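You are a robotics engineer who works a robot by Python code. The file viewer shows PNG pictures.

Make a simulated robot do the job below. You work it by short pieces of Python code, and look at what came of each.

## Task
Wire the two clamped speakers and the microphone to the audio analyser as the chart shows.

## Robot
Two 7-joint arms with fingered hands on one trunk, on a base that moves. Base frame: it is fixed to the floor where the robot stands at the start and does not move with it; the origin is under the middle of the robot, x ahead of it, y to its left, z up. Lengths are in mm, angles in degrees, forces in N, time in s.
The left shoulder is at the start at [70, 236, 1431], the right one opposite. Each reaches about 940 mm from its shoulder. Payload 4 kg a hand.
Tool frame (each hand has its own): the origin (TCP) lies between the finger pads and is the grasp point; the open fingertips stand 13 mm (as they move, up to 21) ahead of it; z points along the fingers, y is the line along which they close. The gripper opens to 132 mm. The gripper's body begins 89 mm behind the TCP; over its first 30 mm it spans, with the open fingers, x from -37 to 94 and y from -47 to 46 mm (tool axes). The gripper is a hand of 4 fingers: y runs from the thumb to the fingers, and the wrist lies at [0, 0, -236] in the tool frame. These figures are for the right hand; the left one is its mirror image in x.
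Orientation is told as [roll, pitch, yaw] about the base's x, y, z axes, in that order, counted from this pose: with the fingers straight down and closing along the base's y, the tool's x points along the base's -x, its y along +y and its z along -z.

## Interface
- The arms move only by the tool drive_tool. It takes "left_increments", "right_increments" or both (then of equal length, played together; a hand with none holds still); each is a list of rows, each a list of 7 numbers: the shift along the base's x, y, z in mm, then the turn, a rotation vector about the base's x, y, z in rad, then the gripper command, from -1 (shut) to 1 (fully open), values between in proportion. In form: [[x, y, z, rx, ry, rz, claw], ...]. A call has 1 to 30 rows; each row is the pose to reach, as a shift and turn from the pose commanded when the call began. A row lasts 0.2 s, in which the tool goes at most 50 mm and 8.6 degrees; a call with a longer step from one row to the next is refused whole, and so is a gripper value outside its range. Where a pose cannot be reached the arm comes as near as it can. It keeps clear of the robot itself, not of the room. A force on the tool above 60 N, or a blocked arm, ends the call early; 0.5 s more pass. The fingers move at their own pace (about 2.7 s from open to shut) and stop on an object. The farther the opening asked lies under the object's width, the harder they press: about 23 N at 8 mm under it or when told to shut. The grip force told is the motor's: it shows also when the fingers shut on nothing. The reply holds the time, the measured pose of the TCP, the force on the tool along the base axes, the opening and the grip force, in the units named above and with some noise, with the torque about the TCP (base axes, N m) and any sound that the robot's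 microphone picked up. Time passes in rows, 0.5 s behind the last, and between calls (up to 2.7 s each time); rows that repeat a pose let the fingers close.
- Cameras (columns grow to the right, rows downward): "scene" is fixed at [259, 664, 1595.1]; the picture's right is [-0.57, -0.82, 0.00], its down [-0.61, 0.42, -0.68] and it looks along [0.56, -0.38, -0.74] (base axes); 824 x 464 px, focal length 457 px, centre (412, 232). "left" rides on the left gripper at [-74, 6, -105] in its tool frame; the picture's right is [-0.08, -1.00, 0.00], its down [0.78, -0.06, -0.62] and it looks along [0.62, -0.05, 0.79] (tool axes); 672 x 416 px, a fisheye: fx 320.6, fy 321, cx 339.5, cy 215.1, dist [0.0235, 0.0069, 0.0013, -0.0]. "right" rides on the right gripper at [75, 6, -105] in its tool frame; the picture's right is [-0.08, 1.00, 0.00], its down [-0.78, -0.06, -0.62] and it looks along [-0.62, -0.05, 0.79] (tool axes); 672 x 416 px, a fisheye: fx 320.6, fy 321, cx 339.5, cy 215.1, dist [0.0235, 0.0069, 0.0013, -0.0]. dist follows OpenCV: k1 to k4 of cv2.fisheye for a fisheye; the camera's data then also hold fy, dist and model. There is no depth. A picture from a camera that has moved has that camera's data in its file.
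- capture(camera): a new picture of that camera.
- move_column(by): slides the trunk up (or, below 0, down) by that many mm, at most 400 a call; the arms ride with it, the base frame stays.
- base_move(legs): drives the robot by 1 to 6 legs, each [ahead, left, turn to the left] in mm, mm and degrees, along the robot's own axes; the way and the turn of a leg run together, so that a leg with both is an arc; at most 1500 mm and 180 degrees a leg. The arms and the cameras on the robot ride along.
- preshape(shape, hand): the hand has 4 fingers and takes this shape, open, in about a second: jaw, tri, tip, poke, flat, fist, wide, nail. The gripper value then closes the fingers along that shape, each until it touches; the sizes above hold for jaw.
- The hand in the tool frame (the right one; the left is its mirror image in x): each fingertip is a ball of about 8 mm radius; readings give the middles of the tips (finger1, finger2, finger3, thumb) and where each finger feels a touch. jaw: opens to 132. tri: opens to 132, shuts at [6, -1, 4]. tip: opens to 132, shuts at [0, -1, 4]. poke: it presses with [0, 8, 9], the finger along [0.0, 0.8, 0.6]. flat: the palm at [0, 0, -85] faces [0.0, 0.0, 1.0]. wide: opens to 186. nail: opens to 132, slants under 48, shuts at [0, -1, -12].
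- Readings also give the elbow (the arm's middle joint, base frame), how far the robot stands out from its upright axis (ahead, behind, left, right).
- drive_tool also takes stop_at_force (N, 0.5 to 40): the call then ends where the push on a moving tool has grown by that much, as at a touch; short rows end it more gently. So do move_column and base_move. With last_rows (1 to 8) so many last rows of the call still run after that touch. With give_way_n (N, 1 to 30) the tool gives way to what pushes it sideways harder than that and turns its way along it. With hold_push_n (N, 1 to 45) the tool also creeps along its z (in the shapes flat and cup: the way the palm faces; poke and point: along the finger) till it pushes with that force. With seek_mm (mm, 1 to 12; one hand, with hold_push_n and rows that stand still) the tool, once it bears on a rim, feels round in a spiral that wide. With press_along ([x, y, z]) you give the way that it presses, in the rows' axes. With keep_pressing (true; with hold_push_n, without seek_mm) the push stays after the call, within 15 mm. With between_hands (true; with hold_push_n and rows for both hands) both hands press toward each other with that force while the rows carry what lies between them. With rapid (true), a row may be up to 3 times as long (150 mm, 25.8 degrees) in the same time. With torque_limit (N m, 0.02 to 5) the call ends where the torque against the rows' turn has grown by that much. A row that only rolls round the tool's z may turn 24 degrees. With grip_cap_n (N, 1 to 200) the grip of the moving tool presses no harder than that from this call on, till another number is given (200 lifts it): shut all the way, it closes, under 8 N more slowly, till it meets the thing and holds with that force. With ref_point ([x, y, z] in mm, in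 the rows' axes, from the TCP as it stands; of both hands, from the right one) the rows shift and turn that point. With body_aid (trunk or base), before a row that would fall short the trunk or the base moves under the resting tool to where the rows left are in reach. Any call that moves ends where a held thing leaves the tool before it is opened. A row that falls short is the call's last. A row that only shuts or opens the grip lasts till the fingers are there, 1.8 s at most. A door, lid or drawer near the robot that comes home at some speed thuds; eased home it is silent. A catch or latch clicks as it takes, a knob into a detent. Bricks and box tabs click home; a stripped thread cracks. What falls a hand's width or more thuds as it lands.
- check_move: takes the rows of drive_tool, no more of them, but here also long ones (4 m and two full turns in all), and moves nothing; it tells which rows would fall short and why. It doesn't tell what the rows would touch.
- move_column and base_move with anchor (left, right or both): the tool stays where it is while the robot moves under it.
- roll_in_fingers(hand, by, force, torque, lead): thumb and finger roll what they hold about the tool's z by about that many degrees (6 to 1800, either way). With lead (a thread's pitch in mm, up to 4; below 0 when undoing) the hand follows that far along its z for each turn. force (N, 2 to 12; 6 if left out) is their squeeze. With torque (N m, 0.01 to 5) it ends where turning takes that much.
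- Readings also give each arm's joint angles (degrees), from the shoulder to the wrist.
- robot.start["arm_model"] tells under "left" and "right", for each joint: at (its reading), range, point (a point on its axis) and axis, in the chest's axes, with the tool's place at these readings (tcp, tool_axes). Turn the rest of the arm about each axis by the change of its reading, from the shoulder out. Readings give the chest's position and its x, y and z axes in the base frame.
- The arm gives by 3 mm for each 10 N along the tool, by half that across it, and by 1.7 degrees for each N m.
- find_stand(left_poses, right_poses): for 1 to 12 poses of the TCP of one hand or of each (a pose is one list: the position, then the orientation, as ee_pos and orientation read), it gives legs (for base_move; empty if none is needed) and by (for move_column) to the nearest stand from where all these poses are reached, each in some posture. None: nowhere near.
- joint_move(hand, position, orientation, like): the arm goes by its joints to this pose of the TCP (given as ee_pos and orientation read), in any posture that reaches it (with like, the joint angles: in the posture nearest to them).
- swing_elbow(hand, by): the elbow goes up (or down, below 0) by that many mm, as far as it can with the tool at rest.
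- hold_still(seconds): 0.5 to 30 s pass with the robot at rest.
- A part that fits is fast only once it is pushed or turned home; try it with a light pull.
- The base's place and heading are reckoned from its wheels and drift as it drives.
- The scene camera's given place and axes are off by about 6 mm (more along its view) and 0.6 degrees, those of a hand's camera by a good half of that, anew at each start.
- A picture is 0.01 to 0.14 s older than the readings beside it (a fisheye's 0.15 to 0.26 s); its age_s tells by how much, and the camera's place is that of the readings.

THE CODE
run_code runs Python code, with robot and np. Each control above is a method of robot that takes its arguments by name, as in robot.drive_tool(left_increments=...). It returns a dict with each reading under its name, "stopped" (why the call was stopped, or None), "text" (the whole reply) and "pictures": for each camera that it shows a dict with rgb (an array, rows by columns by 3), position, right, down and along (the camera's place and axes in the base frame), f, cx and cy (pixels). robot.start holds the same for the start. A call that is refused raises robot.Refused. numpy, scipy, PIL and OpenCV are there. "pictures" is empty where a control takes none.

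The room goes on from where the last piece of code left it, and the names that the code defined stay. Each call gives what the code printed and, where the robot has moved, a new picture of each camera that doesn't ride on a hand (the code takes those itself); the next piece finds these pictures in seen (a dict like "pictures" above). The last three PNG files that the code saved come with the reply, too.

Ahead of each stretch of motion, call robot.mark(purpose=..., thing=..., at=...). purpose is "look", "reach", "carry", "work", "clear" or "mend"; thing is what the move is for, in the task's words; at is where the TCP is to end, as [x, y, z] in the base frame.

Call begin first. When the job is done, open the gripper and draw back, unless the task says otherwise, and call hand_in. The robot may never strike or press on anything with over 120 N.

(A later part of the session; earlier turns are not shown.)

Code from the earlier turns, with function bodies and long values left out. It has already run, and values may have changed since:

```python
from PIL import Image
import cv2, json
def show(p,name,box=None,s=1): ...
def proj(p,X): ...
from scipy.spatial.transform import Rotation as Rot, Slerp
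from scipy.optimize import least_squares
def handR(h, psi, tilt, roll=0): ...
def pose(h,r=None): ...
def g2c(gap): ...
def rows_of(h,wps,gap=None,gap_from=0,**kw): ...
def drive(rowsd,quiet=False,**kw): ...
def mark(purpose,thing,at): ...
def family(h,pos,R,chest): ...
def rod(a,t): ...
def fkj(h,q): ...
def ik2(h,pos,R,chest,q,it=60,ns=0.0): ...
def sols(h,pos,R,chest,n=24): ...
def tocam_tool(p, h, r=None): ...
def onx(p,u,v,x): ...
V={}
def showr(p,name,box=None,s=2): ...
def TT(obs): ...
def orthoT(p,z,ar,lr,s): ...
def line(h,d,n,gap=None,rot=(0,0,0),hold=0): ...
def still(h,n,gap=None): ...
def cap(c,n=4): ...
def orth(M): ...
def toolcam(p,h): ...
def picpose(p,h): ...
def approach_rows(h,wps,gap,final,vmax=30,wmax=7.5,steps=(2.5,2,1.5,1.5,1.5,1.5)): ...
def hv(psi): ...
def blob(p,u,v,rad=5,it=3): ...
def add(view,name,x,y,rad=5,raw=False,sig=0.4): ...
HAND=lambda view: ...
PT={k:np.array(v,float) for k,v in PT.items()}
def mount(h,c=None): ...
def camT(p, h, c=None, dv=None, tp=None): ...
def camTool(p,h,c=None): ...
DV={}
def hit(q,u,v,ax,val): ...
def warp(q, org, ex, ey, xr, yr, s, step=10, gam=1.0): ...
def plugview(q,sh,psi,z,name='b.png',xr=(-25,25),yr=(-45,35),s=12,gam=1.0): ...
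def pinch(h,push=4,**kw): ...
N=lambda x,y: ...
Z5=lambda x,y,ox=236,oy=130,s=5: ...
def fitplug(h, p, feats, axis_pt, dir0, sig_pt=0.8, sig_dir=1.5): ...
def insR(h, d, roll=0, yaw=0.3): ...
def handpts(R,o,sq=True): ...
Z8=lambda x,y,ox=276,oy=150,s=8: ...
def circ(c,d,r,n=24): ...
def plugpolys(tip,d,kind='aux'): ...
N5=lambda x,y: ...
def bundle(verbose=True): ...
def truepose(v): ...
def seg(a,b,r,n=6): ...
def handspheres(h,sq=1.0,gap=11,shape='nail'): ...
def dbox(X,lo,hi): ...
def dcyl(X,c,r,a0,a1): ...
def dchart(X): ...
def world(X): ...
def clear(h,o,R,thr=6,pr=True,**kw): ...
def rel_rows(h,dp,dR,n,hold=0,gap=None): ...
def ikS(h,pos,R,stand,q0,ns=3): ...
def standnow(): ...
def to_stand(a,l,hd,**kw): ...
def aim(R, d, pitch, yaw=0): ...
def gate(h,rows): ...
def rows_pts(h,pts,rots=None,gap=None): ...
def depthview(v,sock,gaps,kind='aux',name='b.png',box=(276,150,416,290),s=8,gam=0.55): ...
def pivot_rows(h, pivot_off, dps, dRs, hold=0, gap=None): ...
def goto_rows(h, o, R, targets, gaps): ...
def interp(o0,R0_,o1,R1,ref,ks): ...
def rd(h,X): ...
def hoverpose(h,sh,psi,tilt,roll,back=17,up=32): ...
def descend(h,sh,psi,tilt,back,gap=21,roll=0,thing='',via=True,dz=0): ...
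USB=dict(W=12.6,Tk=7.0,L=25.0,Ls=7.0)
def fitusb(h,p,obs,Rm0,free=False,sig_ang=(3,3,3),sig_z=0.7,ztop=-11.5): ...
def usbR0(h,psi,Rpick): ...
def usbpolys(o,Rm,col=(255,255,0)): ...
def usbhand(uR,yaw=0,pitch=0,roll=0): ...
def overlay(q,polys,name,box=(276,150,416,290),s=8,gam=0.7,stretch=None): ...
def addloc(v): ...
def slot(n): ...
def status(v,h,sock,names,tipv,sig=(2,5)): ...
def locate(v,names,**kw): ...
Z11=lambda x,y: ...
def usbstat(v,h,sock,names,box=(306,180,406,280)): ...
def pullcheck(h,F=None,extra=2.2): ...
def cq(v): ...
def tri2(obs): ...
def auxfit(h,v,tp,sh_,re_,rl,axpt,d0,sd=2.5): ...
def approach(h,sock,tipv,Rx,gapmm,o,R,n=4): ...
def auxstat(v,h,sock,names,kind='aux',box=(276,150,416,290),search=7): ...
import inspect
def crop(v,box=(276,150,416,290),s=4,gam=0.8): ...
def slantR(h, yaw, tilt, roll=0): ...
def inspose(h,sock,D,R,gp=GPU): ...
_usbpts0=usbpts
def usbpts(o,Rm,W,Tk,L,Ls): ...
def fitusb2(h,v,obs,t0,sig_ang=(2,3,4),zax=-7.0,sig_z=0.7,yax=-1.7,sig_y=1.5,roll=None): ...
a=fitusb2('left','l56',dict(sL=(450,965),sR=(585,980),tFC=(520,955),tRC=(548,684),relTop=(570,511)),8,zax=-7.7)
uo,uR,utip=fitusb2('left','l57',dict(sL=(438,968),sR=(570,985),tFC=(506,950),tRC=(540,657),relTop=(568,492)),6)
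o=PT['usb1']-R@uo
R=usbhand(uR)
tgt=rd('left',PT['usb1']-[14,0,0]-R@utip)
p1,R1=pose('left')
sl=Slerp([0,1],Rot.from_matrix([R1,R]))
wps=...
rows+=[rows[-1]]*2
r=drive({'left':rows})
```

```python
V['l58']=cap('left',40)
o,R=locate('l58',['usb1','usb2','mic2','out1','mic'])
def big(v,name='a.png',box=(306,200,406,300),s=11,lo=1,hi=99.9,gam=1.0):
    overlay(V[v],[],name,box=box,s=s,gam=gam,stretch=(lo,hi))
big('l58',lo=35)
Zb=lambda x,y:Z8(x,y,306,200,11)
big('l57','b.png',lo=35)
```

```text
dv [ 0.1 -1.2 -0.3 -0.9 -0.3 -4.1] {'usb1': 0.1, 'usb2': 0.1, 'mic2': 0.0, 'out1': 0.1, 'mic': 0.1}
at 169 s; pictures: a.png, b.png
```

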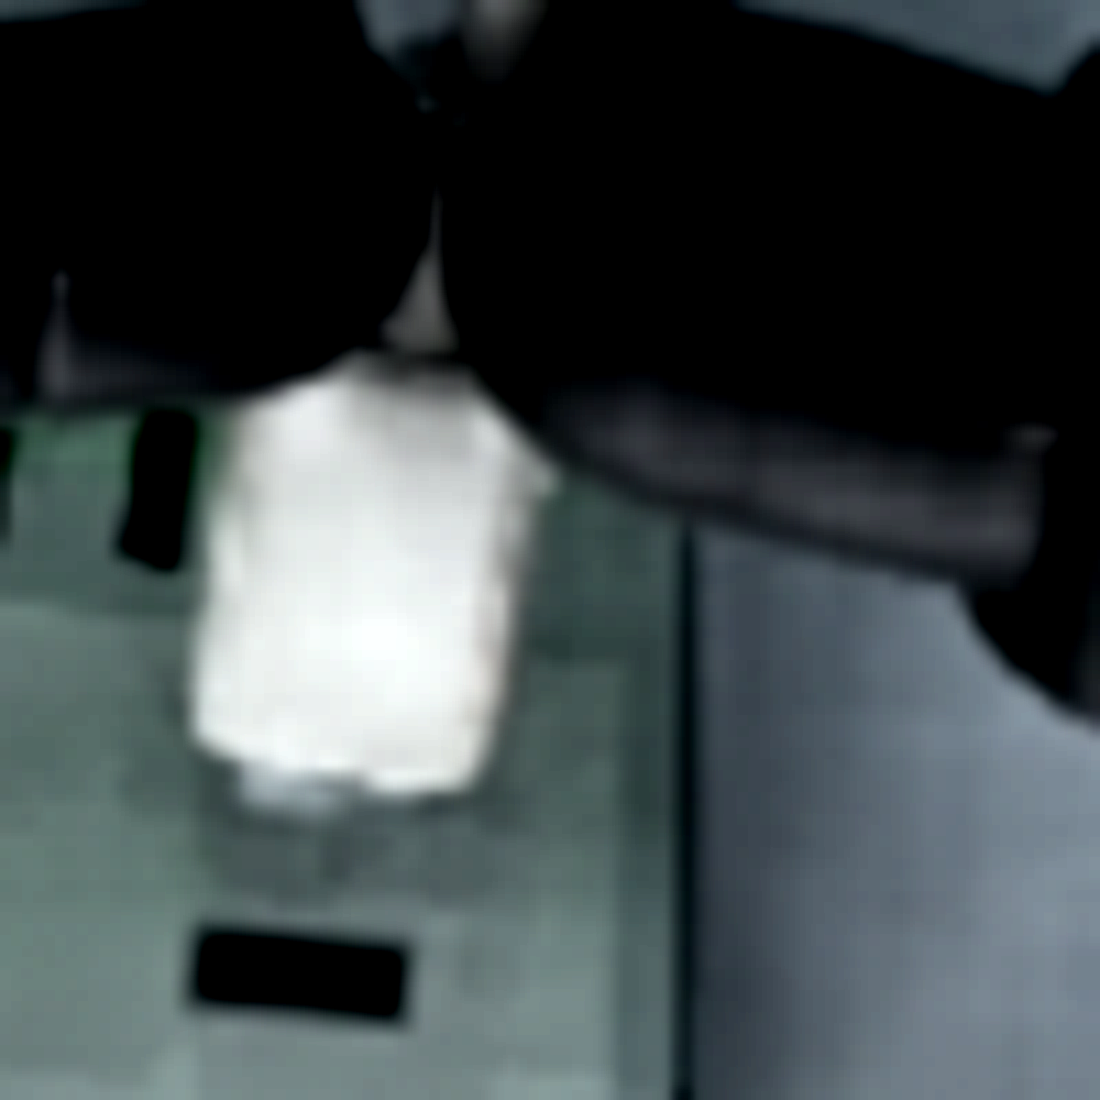

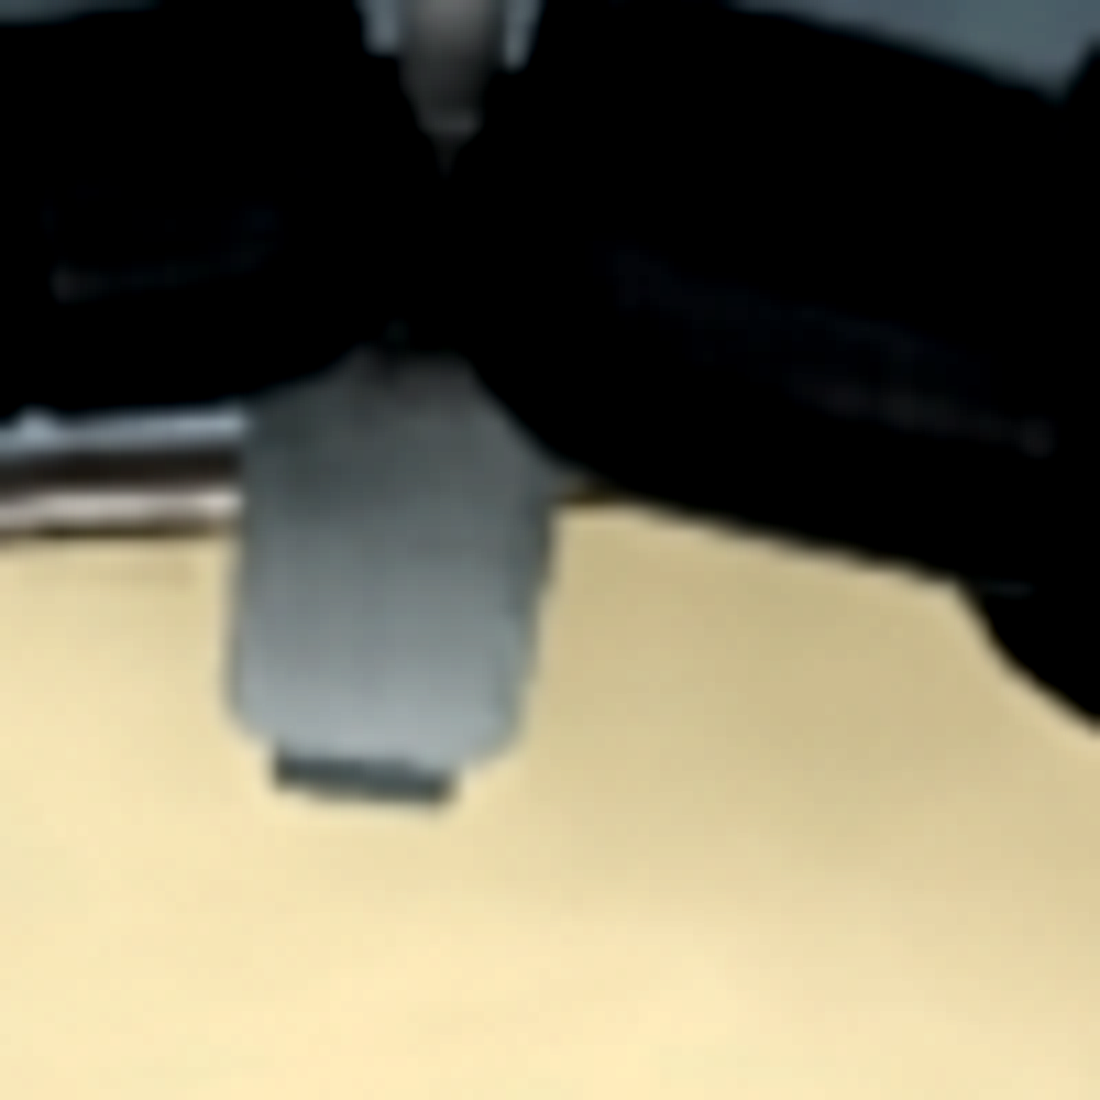

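```python
from scipy.spatial import ConvexHull
from scipy.ndimage import map_coordinates
def rrect(W,Tk,rc,n=5):
    P_=[]
    for sx,sz,a0 in ((1,1,0),(-1,1,90),(-1,-1,180),(1,-1,270)):
        for a in np.radians(np.linspace(a0,a0+90,n)): P_.append((sx*(W/2-rc)+rc*np.cos(a),sz*(Tk/2-rc)+rc*np.sin(a)))
    return np.array(P_)
SHP=dict(W=12.5,Tk=6.5,L=25.6,rc=1.5,ch=0.5)
def bodypts(s=None):
    s=s or SHP;a=rrect(s['W'],s['Tk'],s['rc']);b=rrect(s['W']-2*s['ch'],s['Tk']-2*s['ch'],max(0.1,s['rc']-s['ch']))
    g=lambda x,c:np.c_[np.full(len(c),x),c]
    return np.vstack([g(0,b),g(-s['ch'],a),g(-s['L']+s['ch'],a),g(-s['L'],b)])
def shellpts():
    c=rrect(8.3,2.5,0.3,2);return np.vstack([np.c_[np.full(len(c),x),c] for x in (0,USB['Ls'])])
def hull(q,o,Rm,P_):
    uv=proj(q,o+P_@Rm.T);H=ConvexHull(uv);return uv[H.vertices],H.equations
def edgepts(img,poly,eqs,keep,rng=1.6,step=1.0,minmag=3):
    out=[];n=len(poly);c=poly.mean(0)
    for i in range(n):
        a,b=poly[i],poly[(i+1)%n];L=np.linalg.norm(b-a)
        if L<0.4: continue
        t=(b-a)/L;nn=np.array([t[1],-t[0]]);nn*=np.sign(nn@(a-c))
        for s in (np.arange(max(1,int(L/step)))+0.5)/max(1,int(L/step)):
            p=a+(b-a)*s
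            if not keep(p): continue
            ks=np.arange(-rng-1,rng+1.01,0.1);pp=p+ks[:,None]*nn
            pr=np.stack([map_coordinates(img[...,k],[pp[:,1],pp[:,0]],order=3,prefilter=False) for k in range(3)],1)
            gm=np.linalg.norm(pr[10:]-pr[:-10],axis=1);kk=(ks[10:]+ks[:-10])/2;j=gm.argmax()
            if 0<j<len(gm)-1 and gm[j]>minmag: out.append(p+kk[j]*nn)
    return np.array(out).reshape(-1,2)
def silfit(h,v,o0,Rm0,keep,keepshell,obs={},axpt=(1.7,-1.3,-6.0),sig_ax=(0.8,0.7),sig_ang=(6,2.5,6),free=False,name='a.png',box=(306,200,406,300),conv=None,iters=4):
    q=camTool(V[v],h);img=V[v]['rgb'].astype(float);conv=conv or Zb
    def un(x):
        s=dict(SHP)
        if free: s.update(W=x[6],rc=x[7],ch=x[8])
        return x[:3],Rm0@Rot.from_rotvec(x[3:6]).as_matrix(),s
    x=np.r_[o0,0,0,0,[SHP['W'],SHP['rc'],SHP['ch']] if free else []]
    for it in range(iters):
        o,Rm,s=un(x);pb,eb=hull(q,o,Rm,bodypts(s));ps_,es=hull(q,o,Rm,shellpts())
        ins=lambda e,p,m:(e[:,:2]@p+e[:,2]).max()<m
        E1=edgepts(img,pb,eb,lambda p:keep(p) and not ins(es,p,0.8),rng=2.5 if it==0 else 1.4)
        E2=edgepts(img,ps_,es,lambda p:keepshell(p) and not ins(eb,p,1.2),rng=2 if it==0 else 1.2,minmag=6)
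        def f(x):
            o,Rm,s=un(x);_,eb=hull(q,o,Rm,bodypts(s));_,es=hull(q,o,Rm,shellpts());P_=usbpts(o,Rm,**USB)
            e=np.array(axpt)-o;e=Rm.T@e
            r=[(E1@eb[:,:2].T+eb[:,2]).max(1)/0.6,(E2@es[:,:2].T+es[:,2]).max(1)/0.6 if len(E2) else [],e[1:]/sig_ax,np.degrees(x[3:6])/sig_ang]
            r+=[(proj(q,P_[k])-conv(*uv))/0.6 for k,uv in obs.items()]
            if free: r.append([(x[6]-12.5)/0.5,(x[7]-1.5)/1,(x[8]-0.5)/0.5])
            return np.concatenate(r)
        sol=least_squares(f,x,loss='soft_l1');x=sol.x
    o,Rm,s=un(x);print('shoulder',o,'dev roll/pitch/yaw',np.degrees(x[3:6]),'n',len(E1),len(E2),'rms',round(float(np.sqrt(np.mean(sol.fun**2))),2),s if free else '')
    big(v,name,box,lo=20);im=np.array(Image.open(name));S=11
    for P_ in (bodypts(s),shellpts()):
        p,_=hull(q,o,Rm,P_);cv2.polylines(im,[np.round((p-box[:2]+0.5)*S-0.5).astype(np.int32)],True,(255,255,0),1,cv2.LINE_AA)
    for p in np.vstack([E1,E2]): cv2.circle(im,tuple(int(k) for k in np.round((p-box[:2]+0.5)*S-0.5)),2,(255,0,0),-1)
    Image.fromarray(im).save(name)
    return o,Rm,o+Rm[:,0]*USB['Ls']
kp=lambda p:p[1]>246
a=silfit('left','l57',uo,uR,kp,lambda p:True,dict(tRC=(410,352),relTop=(450,125)),axpt=(1.5,-1.6,-7.2),free=True,name='b.png')
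b=silfit('left','l58',uo,uR@Rot.from_euler('xyz',[5,0,-2],degrees=True).as_matrix(),kp,lambda p:p[0]<335,dict(tRC=(405,362)),name='a.png')
```

```text
shoulder [33.5 -1.2 -3.7] dev roll/pitch/yaw [ 0.9 -0.1 -0.1] n 44 21 rms 0.44 {'W': np.float64(12.561940404407986), 'Tk': 6.5, 'L': 25.6, 'rc': np.float64(2.0546762167811763), 'ch': np.float64(-0.2856677315733422)}
shoulder [33.2  0.1 -5.3] dev roll/pitch/yaw [ 2.4 -0.2  1.4] n 46 11 rms 0.92
at 169 s; pictures: b.png, a.png
```

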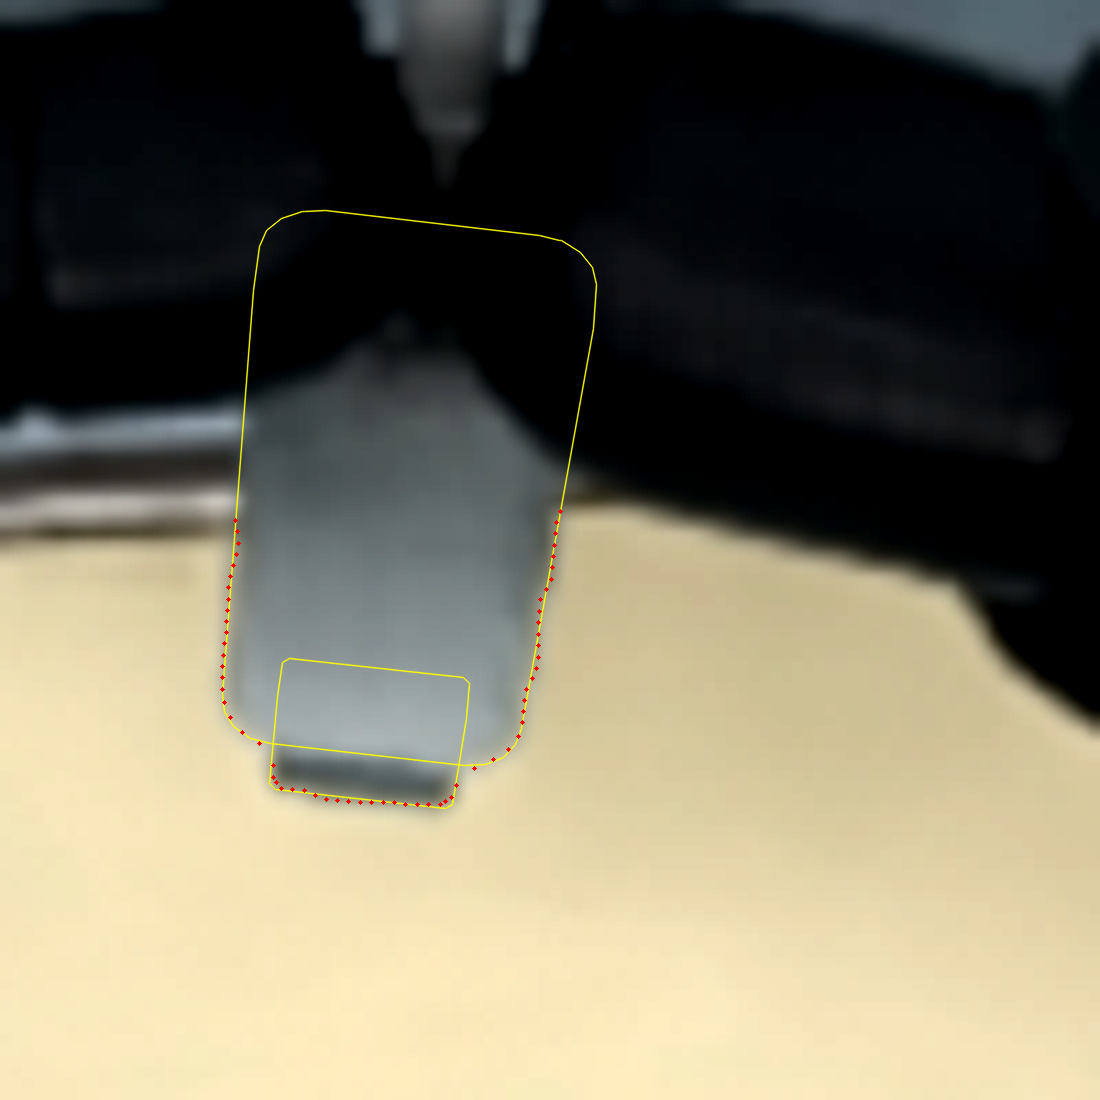

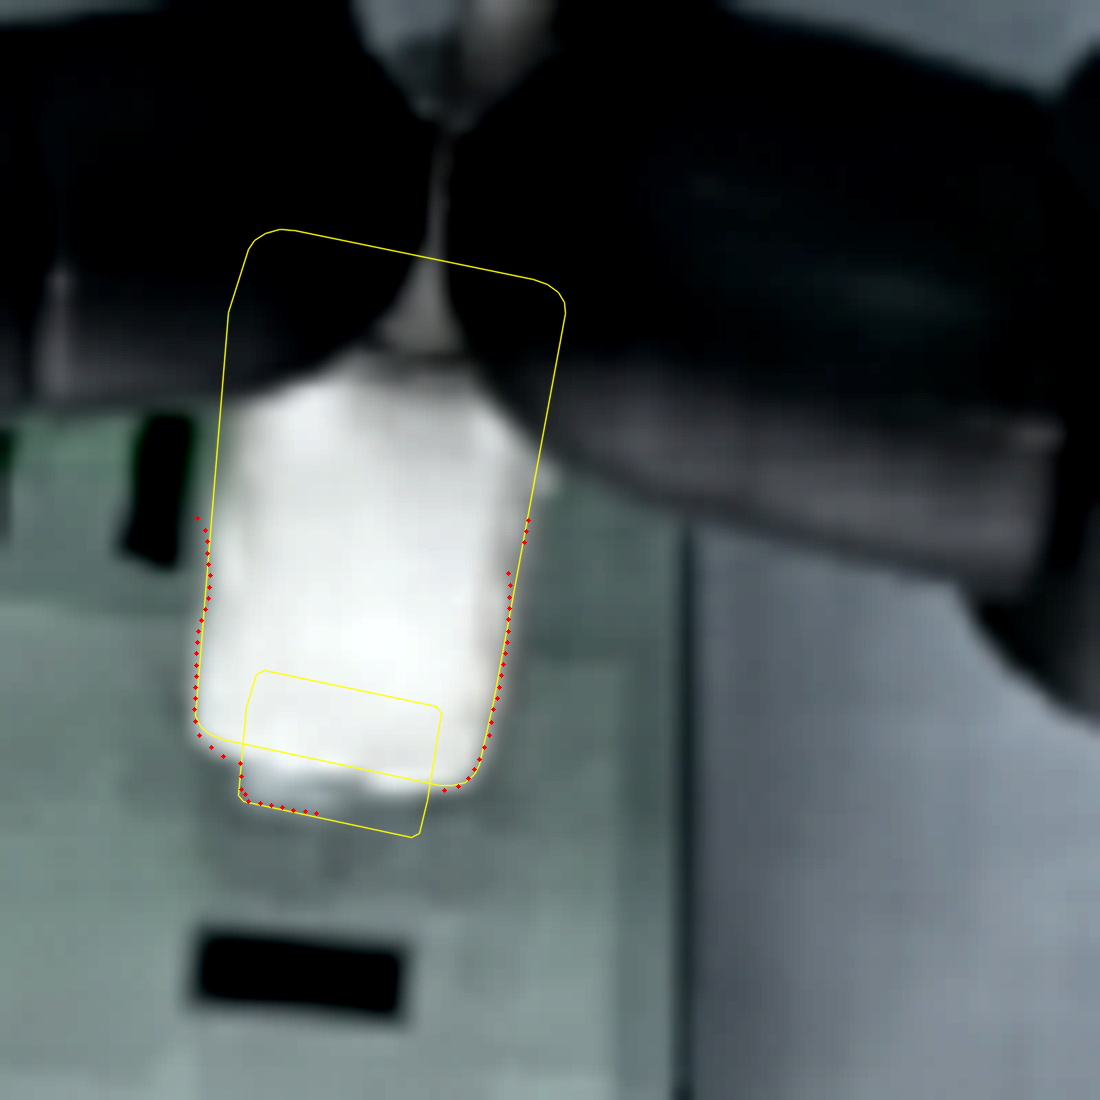

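```python
SHP.update(W=12.5,Tk=7.3,rc=2.0,ch=0.05,L=25.6)
def silfit(h,v,o0,Rm0,keep,keepshell,obs={},axpt=(1.7,-1.3,-6.0),sig_ax=(0.8,0.6),sig_ang=(6,4,6),name='a.png',box=(306,200,406,300),conv=None,iters=4,lo=20):
    q=camTool(V[v],h);img=V[v]['rgb'].astype(float);conv=conv or Zb;BP_=bodypts();SP=shellpts()
    un=lambda x:(x[:3],Rm0@Rot.from_rotvec(x[3:6]).as_matrix())
    x=np.r_[o0,0,0,0,0]
    for it in range(iters):
        o,Rm=un(x);pb,eb=hull(q,o,Rm,BP_);ps_,es=hull(q,o,Rm,SP)
        ins=lambda e,p,m:(e[:,:2]@p+e[:,2]).max()<m
        E1=edgepts(img,pb,eb,lambda p:keep(p) and not ins(es,p,0.8),rng=2.5 if it==0 else 1.4)
        E2=edgepts(img,ps_,es,lambda p:keepshell(p) and not ins(eb,p,1.2),rng=2 if it==0 else 1.4,minmag=6)
        def f(x):
            o,Rm=un(x);_,eb=hull(q,o,Rm,BP_);_,es=hull(q,o,Rm,SP);P_=usbpts(o,Rm,SHP['W'],SHP['Tk'],SHP['L'],USB['Ls'])
            e=Rm.T@(np.array(axpt)-o)
            r=[np.tanh(((E1@eb[:,:2].T+eb[:,2]).max(1)-x[6])/1.0)*1.3,np.tanh(((E2@es[:,:2].T+es[:,2]).max(1)-x[6])/1.0)*1.3 if len(E2) else [],e[1:]/sig_ax,np.degrees(x[3:6])/sig_ang,[x[6]/0.5]]
            r+=[(proj(q,P_[k])-conv(*uv))/[1.5,0.6] for k,uv in obs.items()]
            return np.concatenate(r)
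        sol=least_squares(f,x);x=sol.x
    o,Rm=un(x);print('shoulder',o,'tilt',round(np.degrees(np.arcsin(Rm[2,0])),1),'yaw',round(np.degrees(np.arcsin(Rm[1,0])),1),'roll',round(np.degrees(np.arcsin(Rm[2,1])),1),'bias',round(x[6],2),'n',len(E1),len(E2),'last res',sol.fun[-(6+2*len(obs)):])
    big(v,name,box,lo=lo);im=np.array(Image.open(name));S=11
    for P_ in (BP_,SP):
        p,_=hull(q,o,Rm,P_);cv2.polylines(im,[np.round((p-box[:2]+0.5)*S-0.5).astype(np.int32)],True,(255,255,0),1,cv2.LINE_AA)
    for p in np.vstack([E1,E2]): cv2.circle(im,tuple(int(k) for k in np.round((p-box[:2]+0.5)*S-0.5)),2,(255,0,0),-1)
    Image.fromarray(im).save(name)
    return o,Rm,o+Rm[:,0]*USB['Ls']
c=silfit('left','l56',uo,uR,kp,lambda p:True,dict(tRC=(548,684),relTop=(570,511)),axpt=(1.2,-3,-7.9),conv=Z8,name='c.png')
a=silfit('left','l57',uo,uR,kp,lambda p:True,dict(tRC=(410,352),relTop=(450,125)),axpt=(1.5,-1.6,-7.2),name='b.png')
b=silfit('left','l58',uo+[0,1,0],uR@Rot.from_euler('xyz',[6,0,-1],degrees=True).as_matrix(),kp,lambda p:p[0]<335,dict(tRC=(405,362)),name='a.png')
```

```text
shoulder [33.9 -1.9 -2.9] tilt 8.9 yaw -0.4 roll -4.0 bias 0.45 n 45 4 last res [ 1.7 -0.3  0.1  0.6  0.   0.9  0.4 -1.9  0.2  1.2]
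shoulder [33.1 -1.2 -3.6] tilt 6.6 yaw 0.2 roll -4.4 bias 0.53 n 45 21 last res [ 0.4 -0.2  0.2  0.1 -0.   1.1  0.6 -0.  -0.1 -0. ]
shoulder [35.   0.  -3.1] tilt 5.1 yaw 1.1 roll -8.4 bias 0.4 n 47 10 last res [ 0.8 -0.2 -0.2 -0.3  0.   0.8 -1.   0.1]
at 169 s; pictures: c.png, b.png, a.png
```

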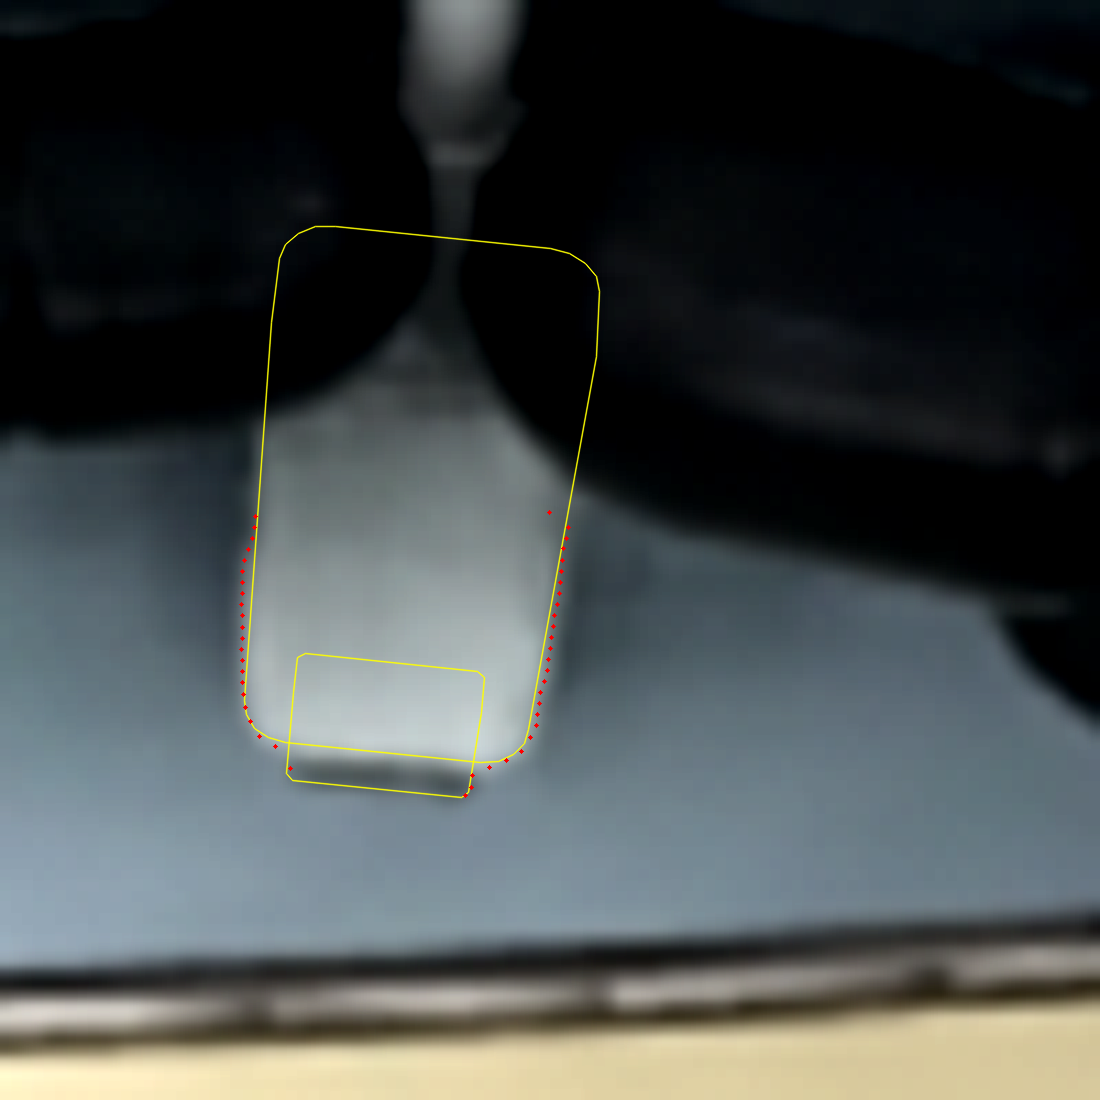

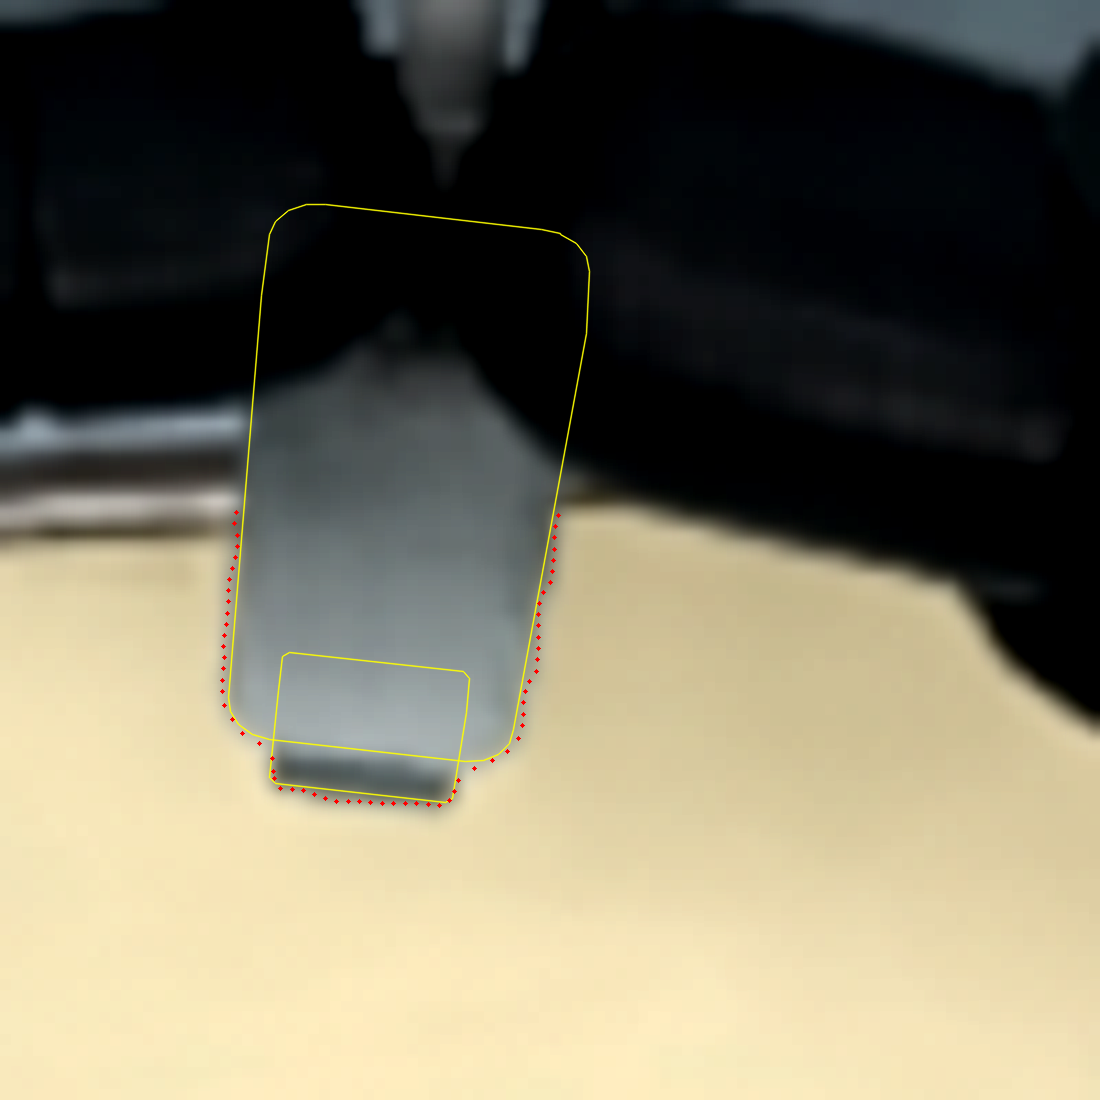

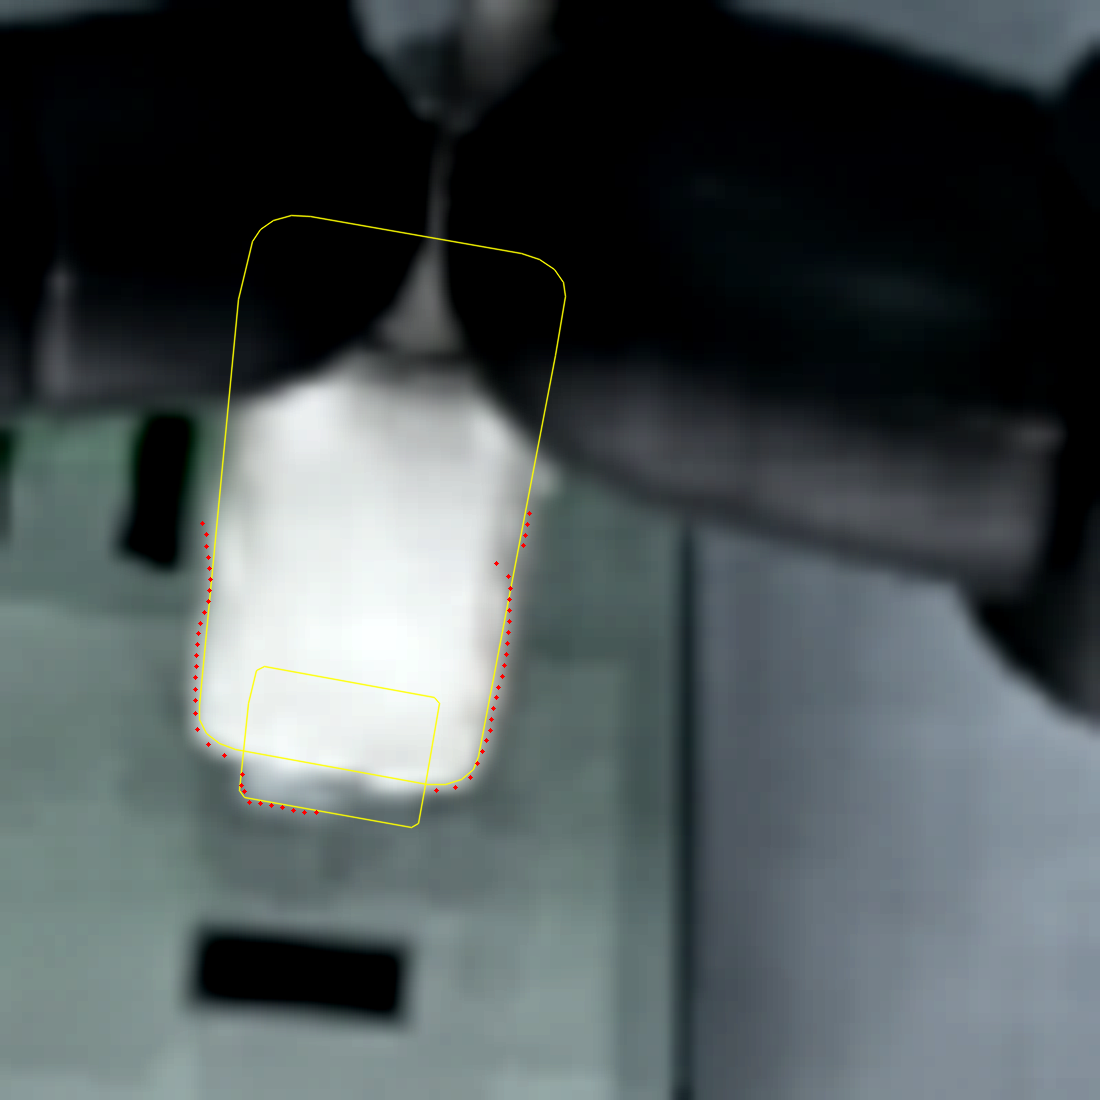

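```python
uo,uR,utip=b;uR=uR@Rot.from_euler('x',-0.8,degrees=True).as_matrix();print(np.degrees(np.arcsin(uR[2,1])))
o,R=truepose('l58');Rx=usbhand(uR)
clear('left',PT['usb1']-Rx@uo,Rx,gap=3)
mark('work','white USB plug into USB 1',PT['usb1']-Rx@uo)
r=approach('left','usb1',utip,Rx,3,o,R)
V['l59']=cap('left',30);o,R=locate('l59',['usb2','mic2','out1','mic'])
def ustat(v,sock,name='b.png',box=(306,200,406,300),lo=3):
    o,R=truepose(v);h=HAND(v);print('socket-tip',PT[sock]-(o+R@utip),'rpy',Rot.from_matrix(R@uR).as_euler('xyz',degrees=True))
    overlay(camT(V[v],h,dv=DV[v]),[(slot(sock),(255,0,0)),(o+R@utip+np.array([(0,-4.15,1.25),(0,4.15,1.25),(0,4.15,-1.25),(0,-4.15,-1.25),(0,-4.15,1.25)])@(R@uR).T,(255,255,0))],name,box=box,s=11,gam=0.9,stretch=(lo,99.9));return o,R
b=silfit('left','l59',uo,uR,kp,lambda p:True,dict(tRC=(405,362)),name='a.png',lo=3)
ustat('l59','usb1');
```

```text
-7.57017661689366
   clear: [(2.0, 'spNdist', 'ana'), (3.8, 'spNprox', 'ana')]
left t 170.6 pos [1002.1 -189.5  821.2] F [-0.6  0.1 -0.1] M [ 0.  0. -3.] gap 0.0 grip 4.0 q [  77.   42. -110.   98.  -54.  -15.   63.] elb [ 878.   86. 1262.]
  | left_touch: [-, [1.8, 1.3, -5.9], -, [1.9, -3.9, -6.8]]
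  | left joints allow a turn about the tool's z of: [250.0, -120.0]
dv [ 0.5 -0.3 -1.  -1.9 -0.1 -2.2] {'usb2': 0.2, 'mic2': 0.5, 'out1': 0.2, 'mic': 0.1}
shoulder [34.9  0.1 -3.6] tilt 4.2 yaw 1.5 roll -7.1 bias 0.25 n 47 23 last res [ 0.7 -0.1 -0.1 -0.2 -0.1  0.5 -0.7 -0.1]
socket-tip [ 2.8 -0.5 -1. ] rpy [ 0.2  0.  -0.3]
at 171 s; pictures: scene, a.png, b.png
```

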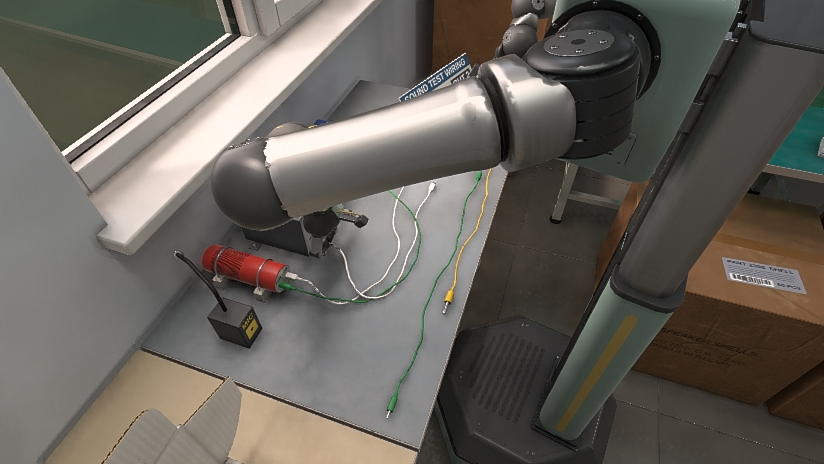

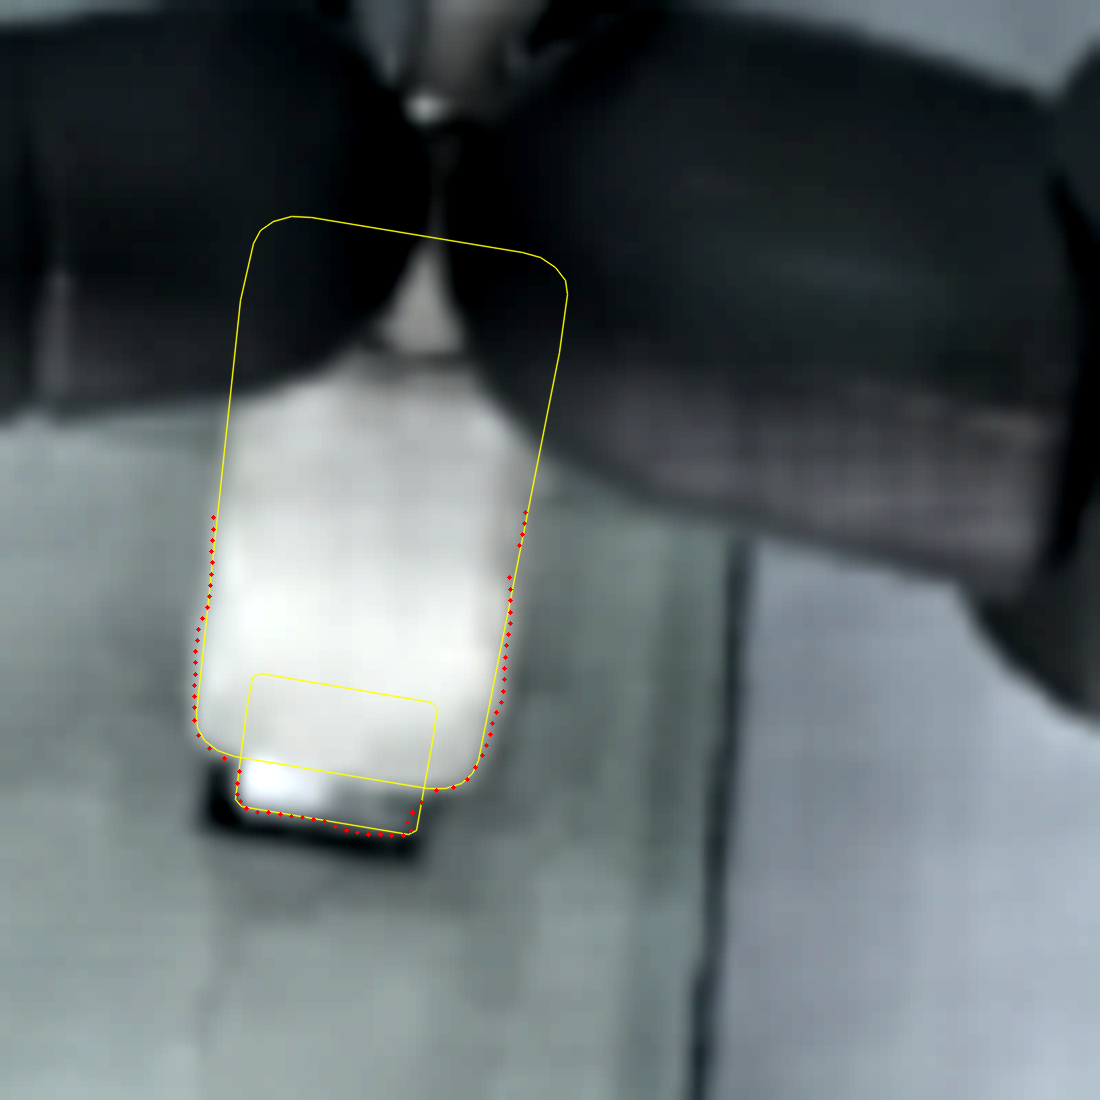

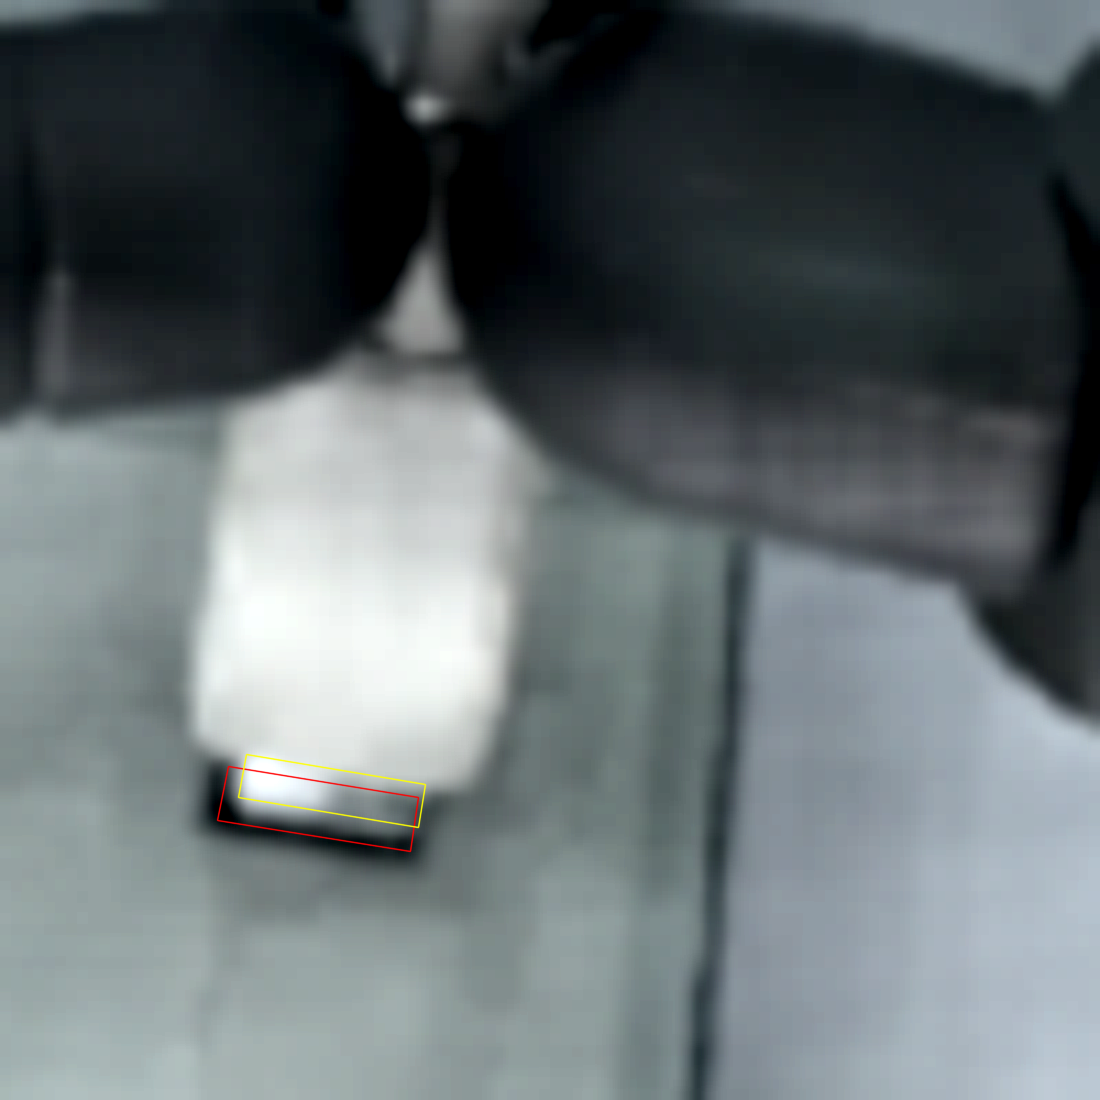

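```python
uo,uR,utip=b
rows=rows_pts('left',[(0.3,-0.6,-1.3)]+[(0.3+0.7*k,-0.6,-1.3) for k in range(1,10)]+[(6.6,-0.6,-1.3)]*2)
r=drive({'left':rows},stop_at_force=2.0)
V['l60']=cap('left',30);o,R=locate('l60',['usb2','mic2','out1','mic']);ustat('l60','usb1');big('l60',lo=3)
```

```text
STOPPED stopped in row 12 (left hand): the force on the tool changed by as much as was asked; the commanded pose now lies on the row's line, as far along as the tool got
left t 173.8 pos [1006.  -191.3  821.4] F [-2.  -0.7 -0.8] M [-1. -2.  1.] gap 0.0 grip 5.1 q [  77.   42. -110.   97.  -54.  -14.   62.] elb [ 880.   79. 1260.]
  | left_touch: [-, [1.8, 1.1, -6.1], -, [2.6, -5.2, -6.8]]
  | left joints allow a turn about the tool's z of: [250.0, -120.0]
  | stopped in row 12 (left hand): the force on the tool changed by as much as was asked; the commanded pose now lies on the row's line, as far along as the tool got
dv [-2.4 -0.5  1.8  6.2 -0.4 -0.3] {'usb2': 0.1, 'mic2': 3.2, 'out1': 0.5}
socket-tip [-0.1 -0.1 -3.1] rpy [ 0.3 -0.9 -0.4]
at 174 s; pictures: scene, b.png, a.png
```

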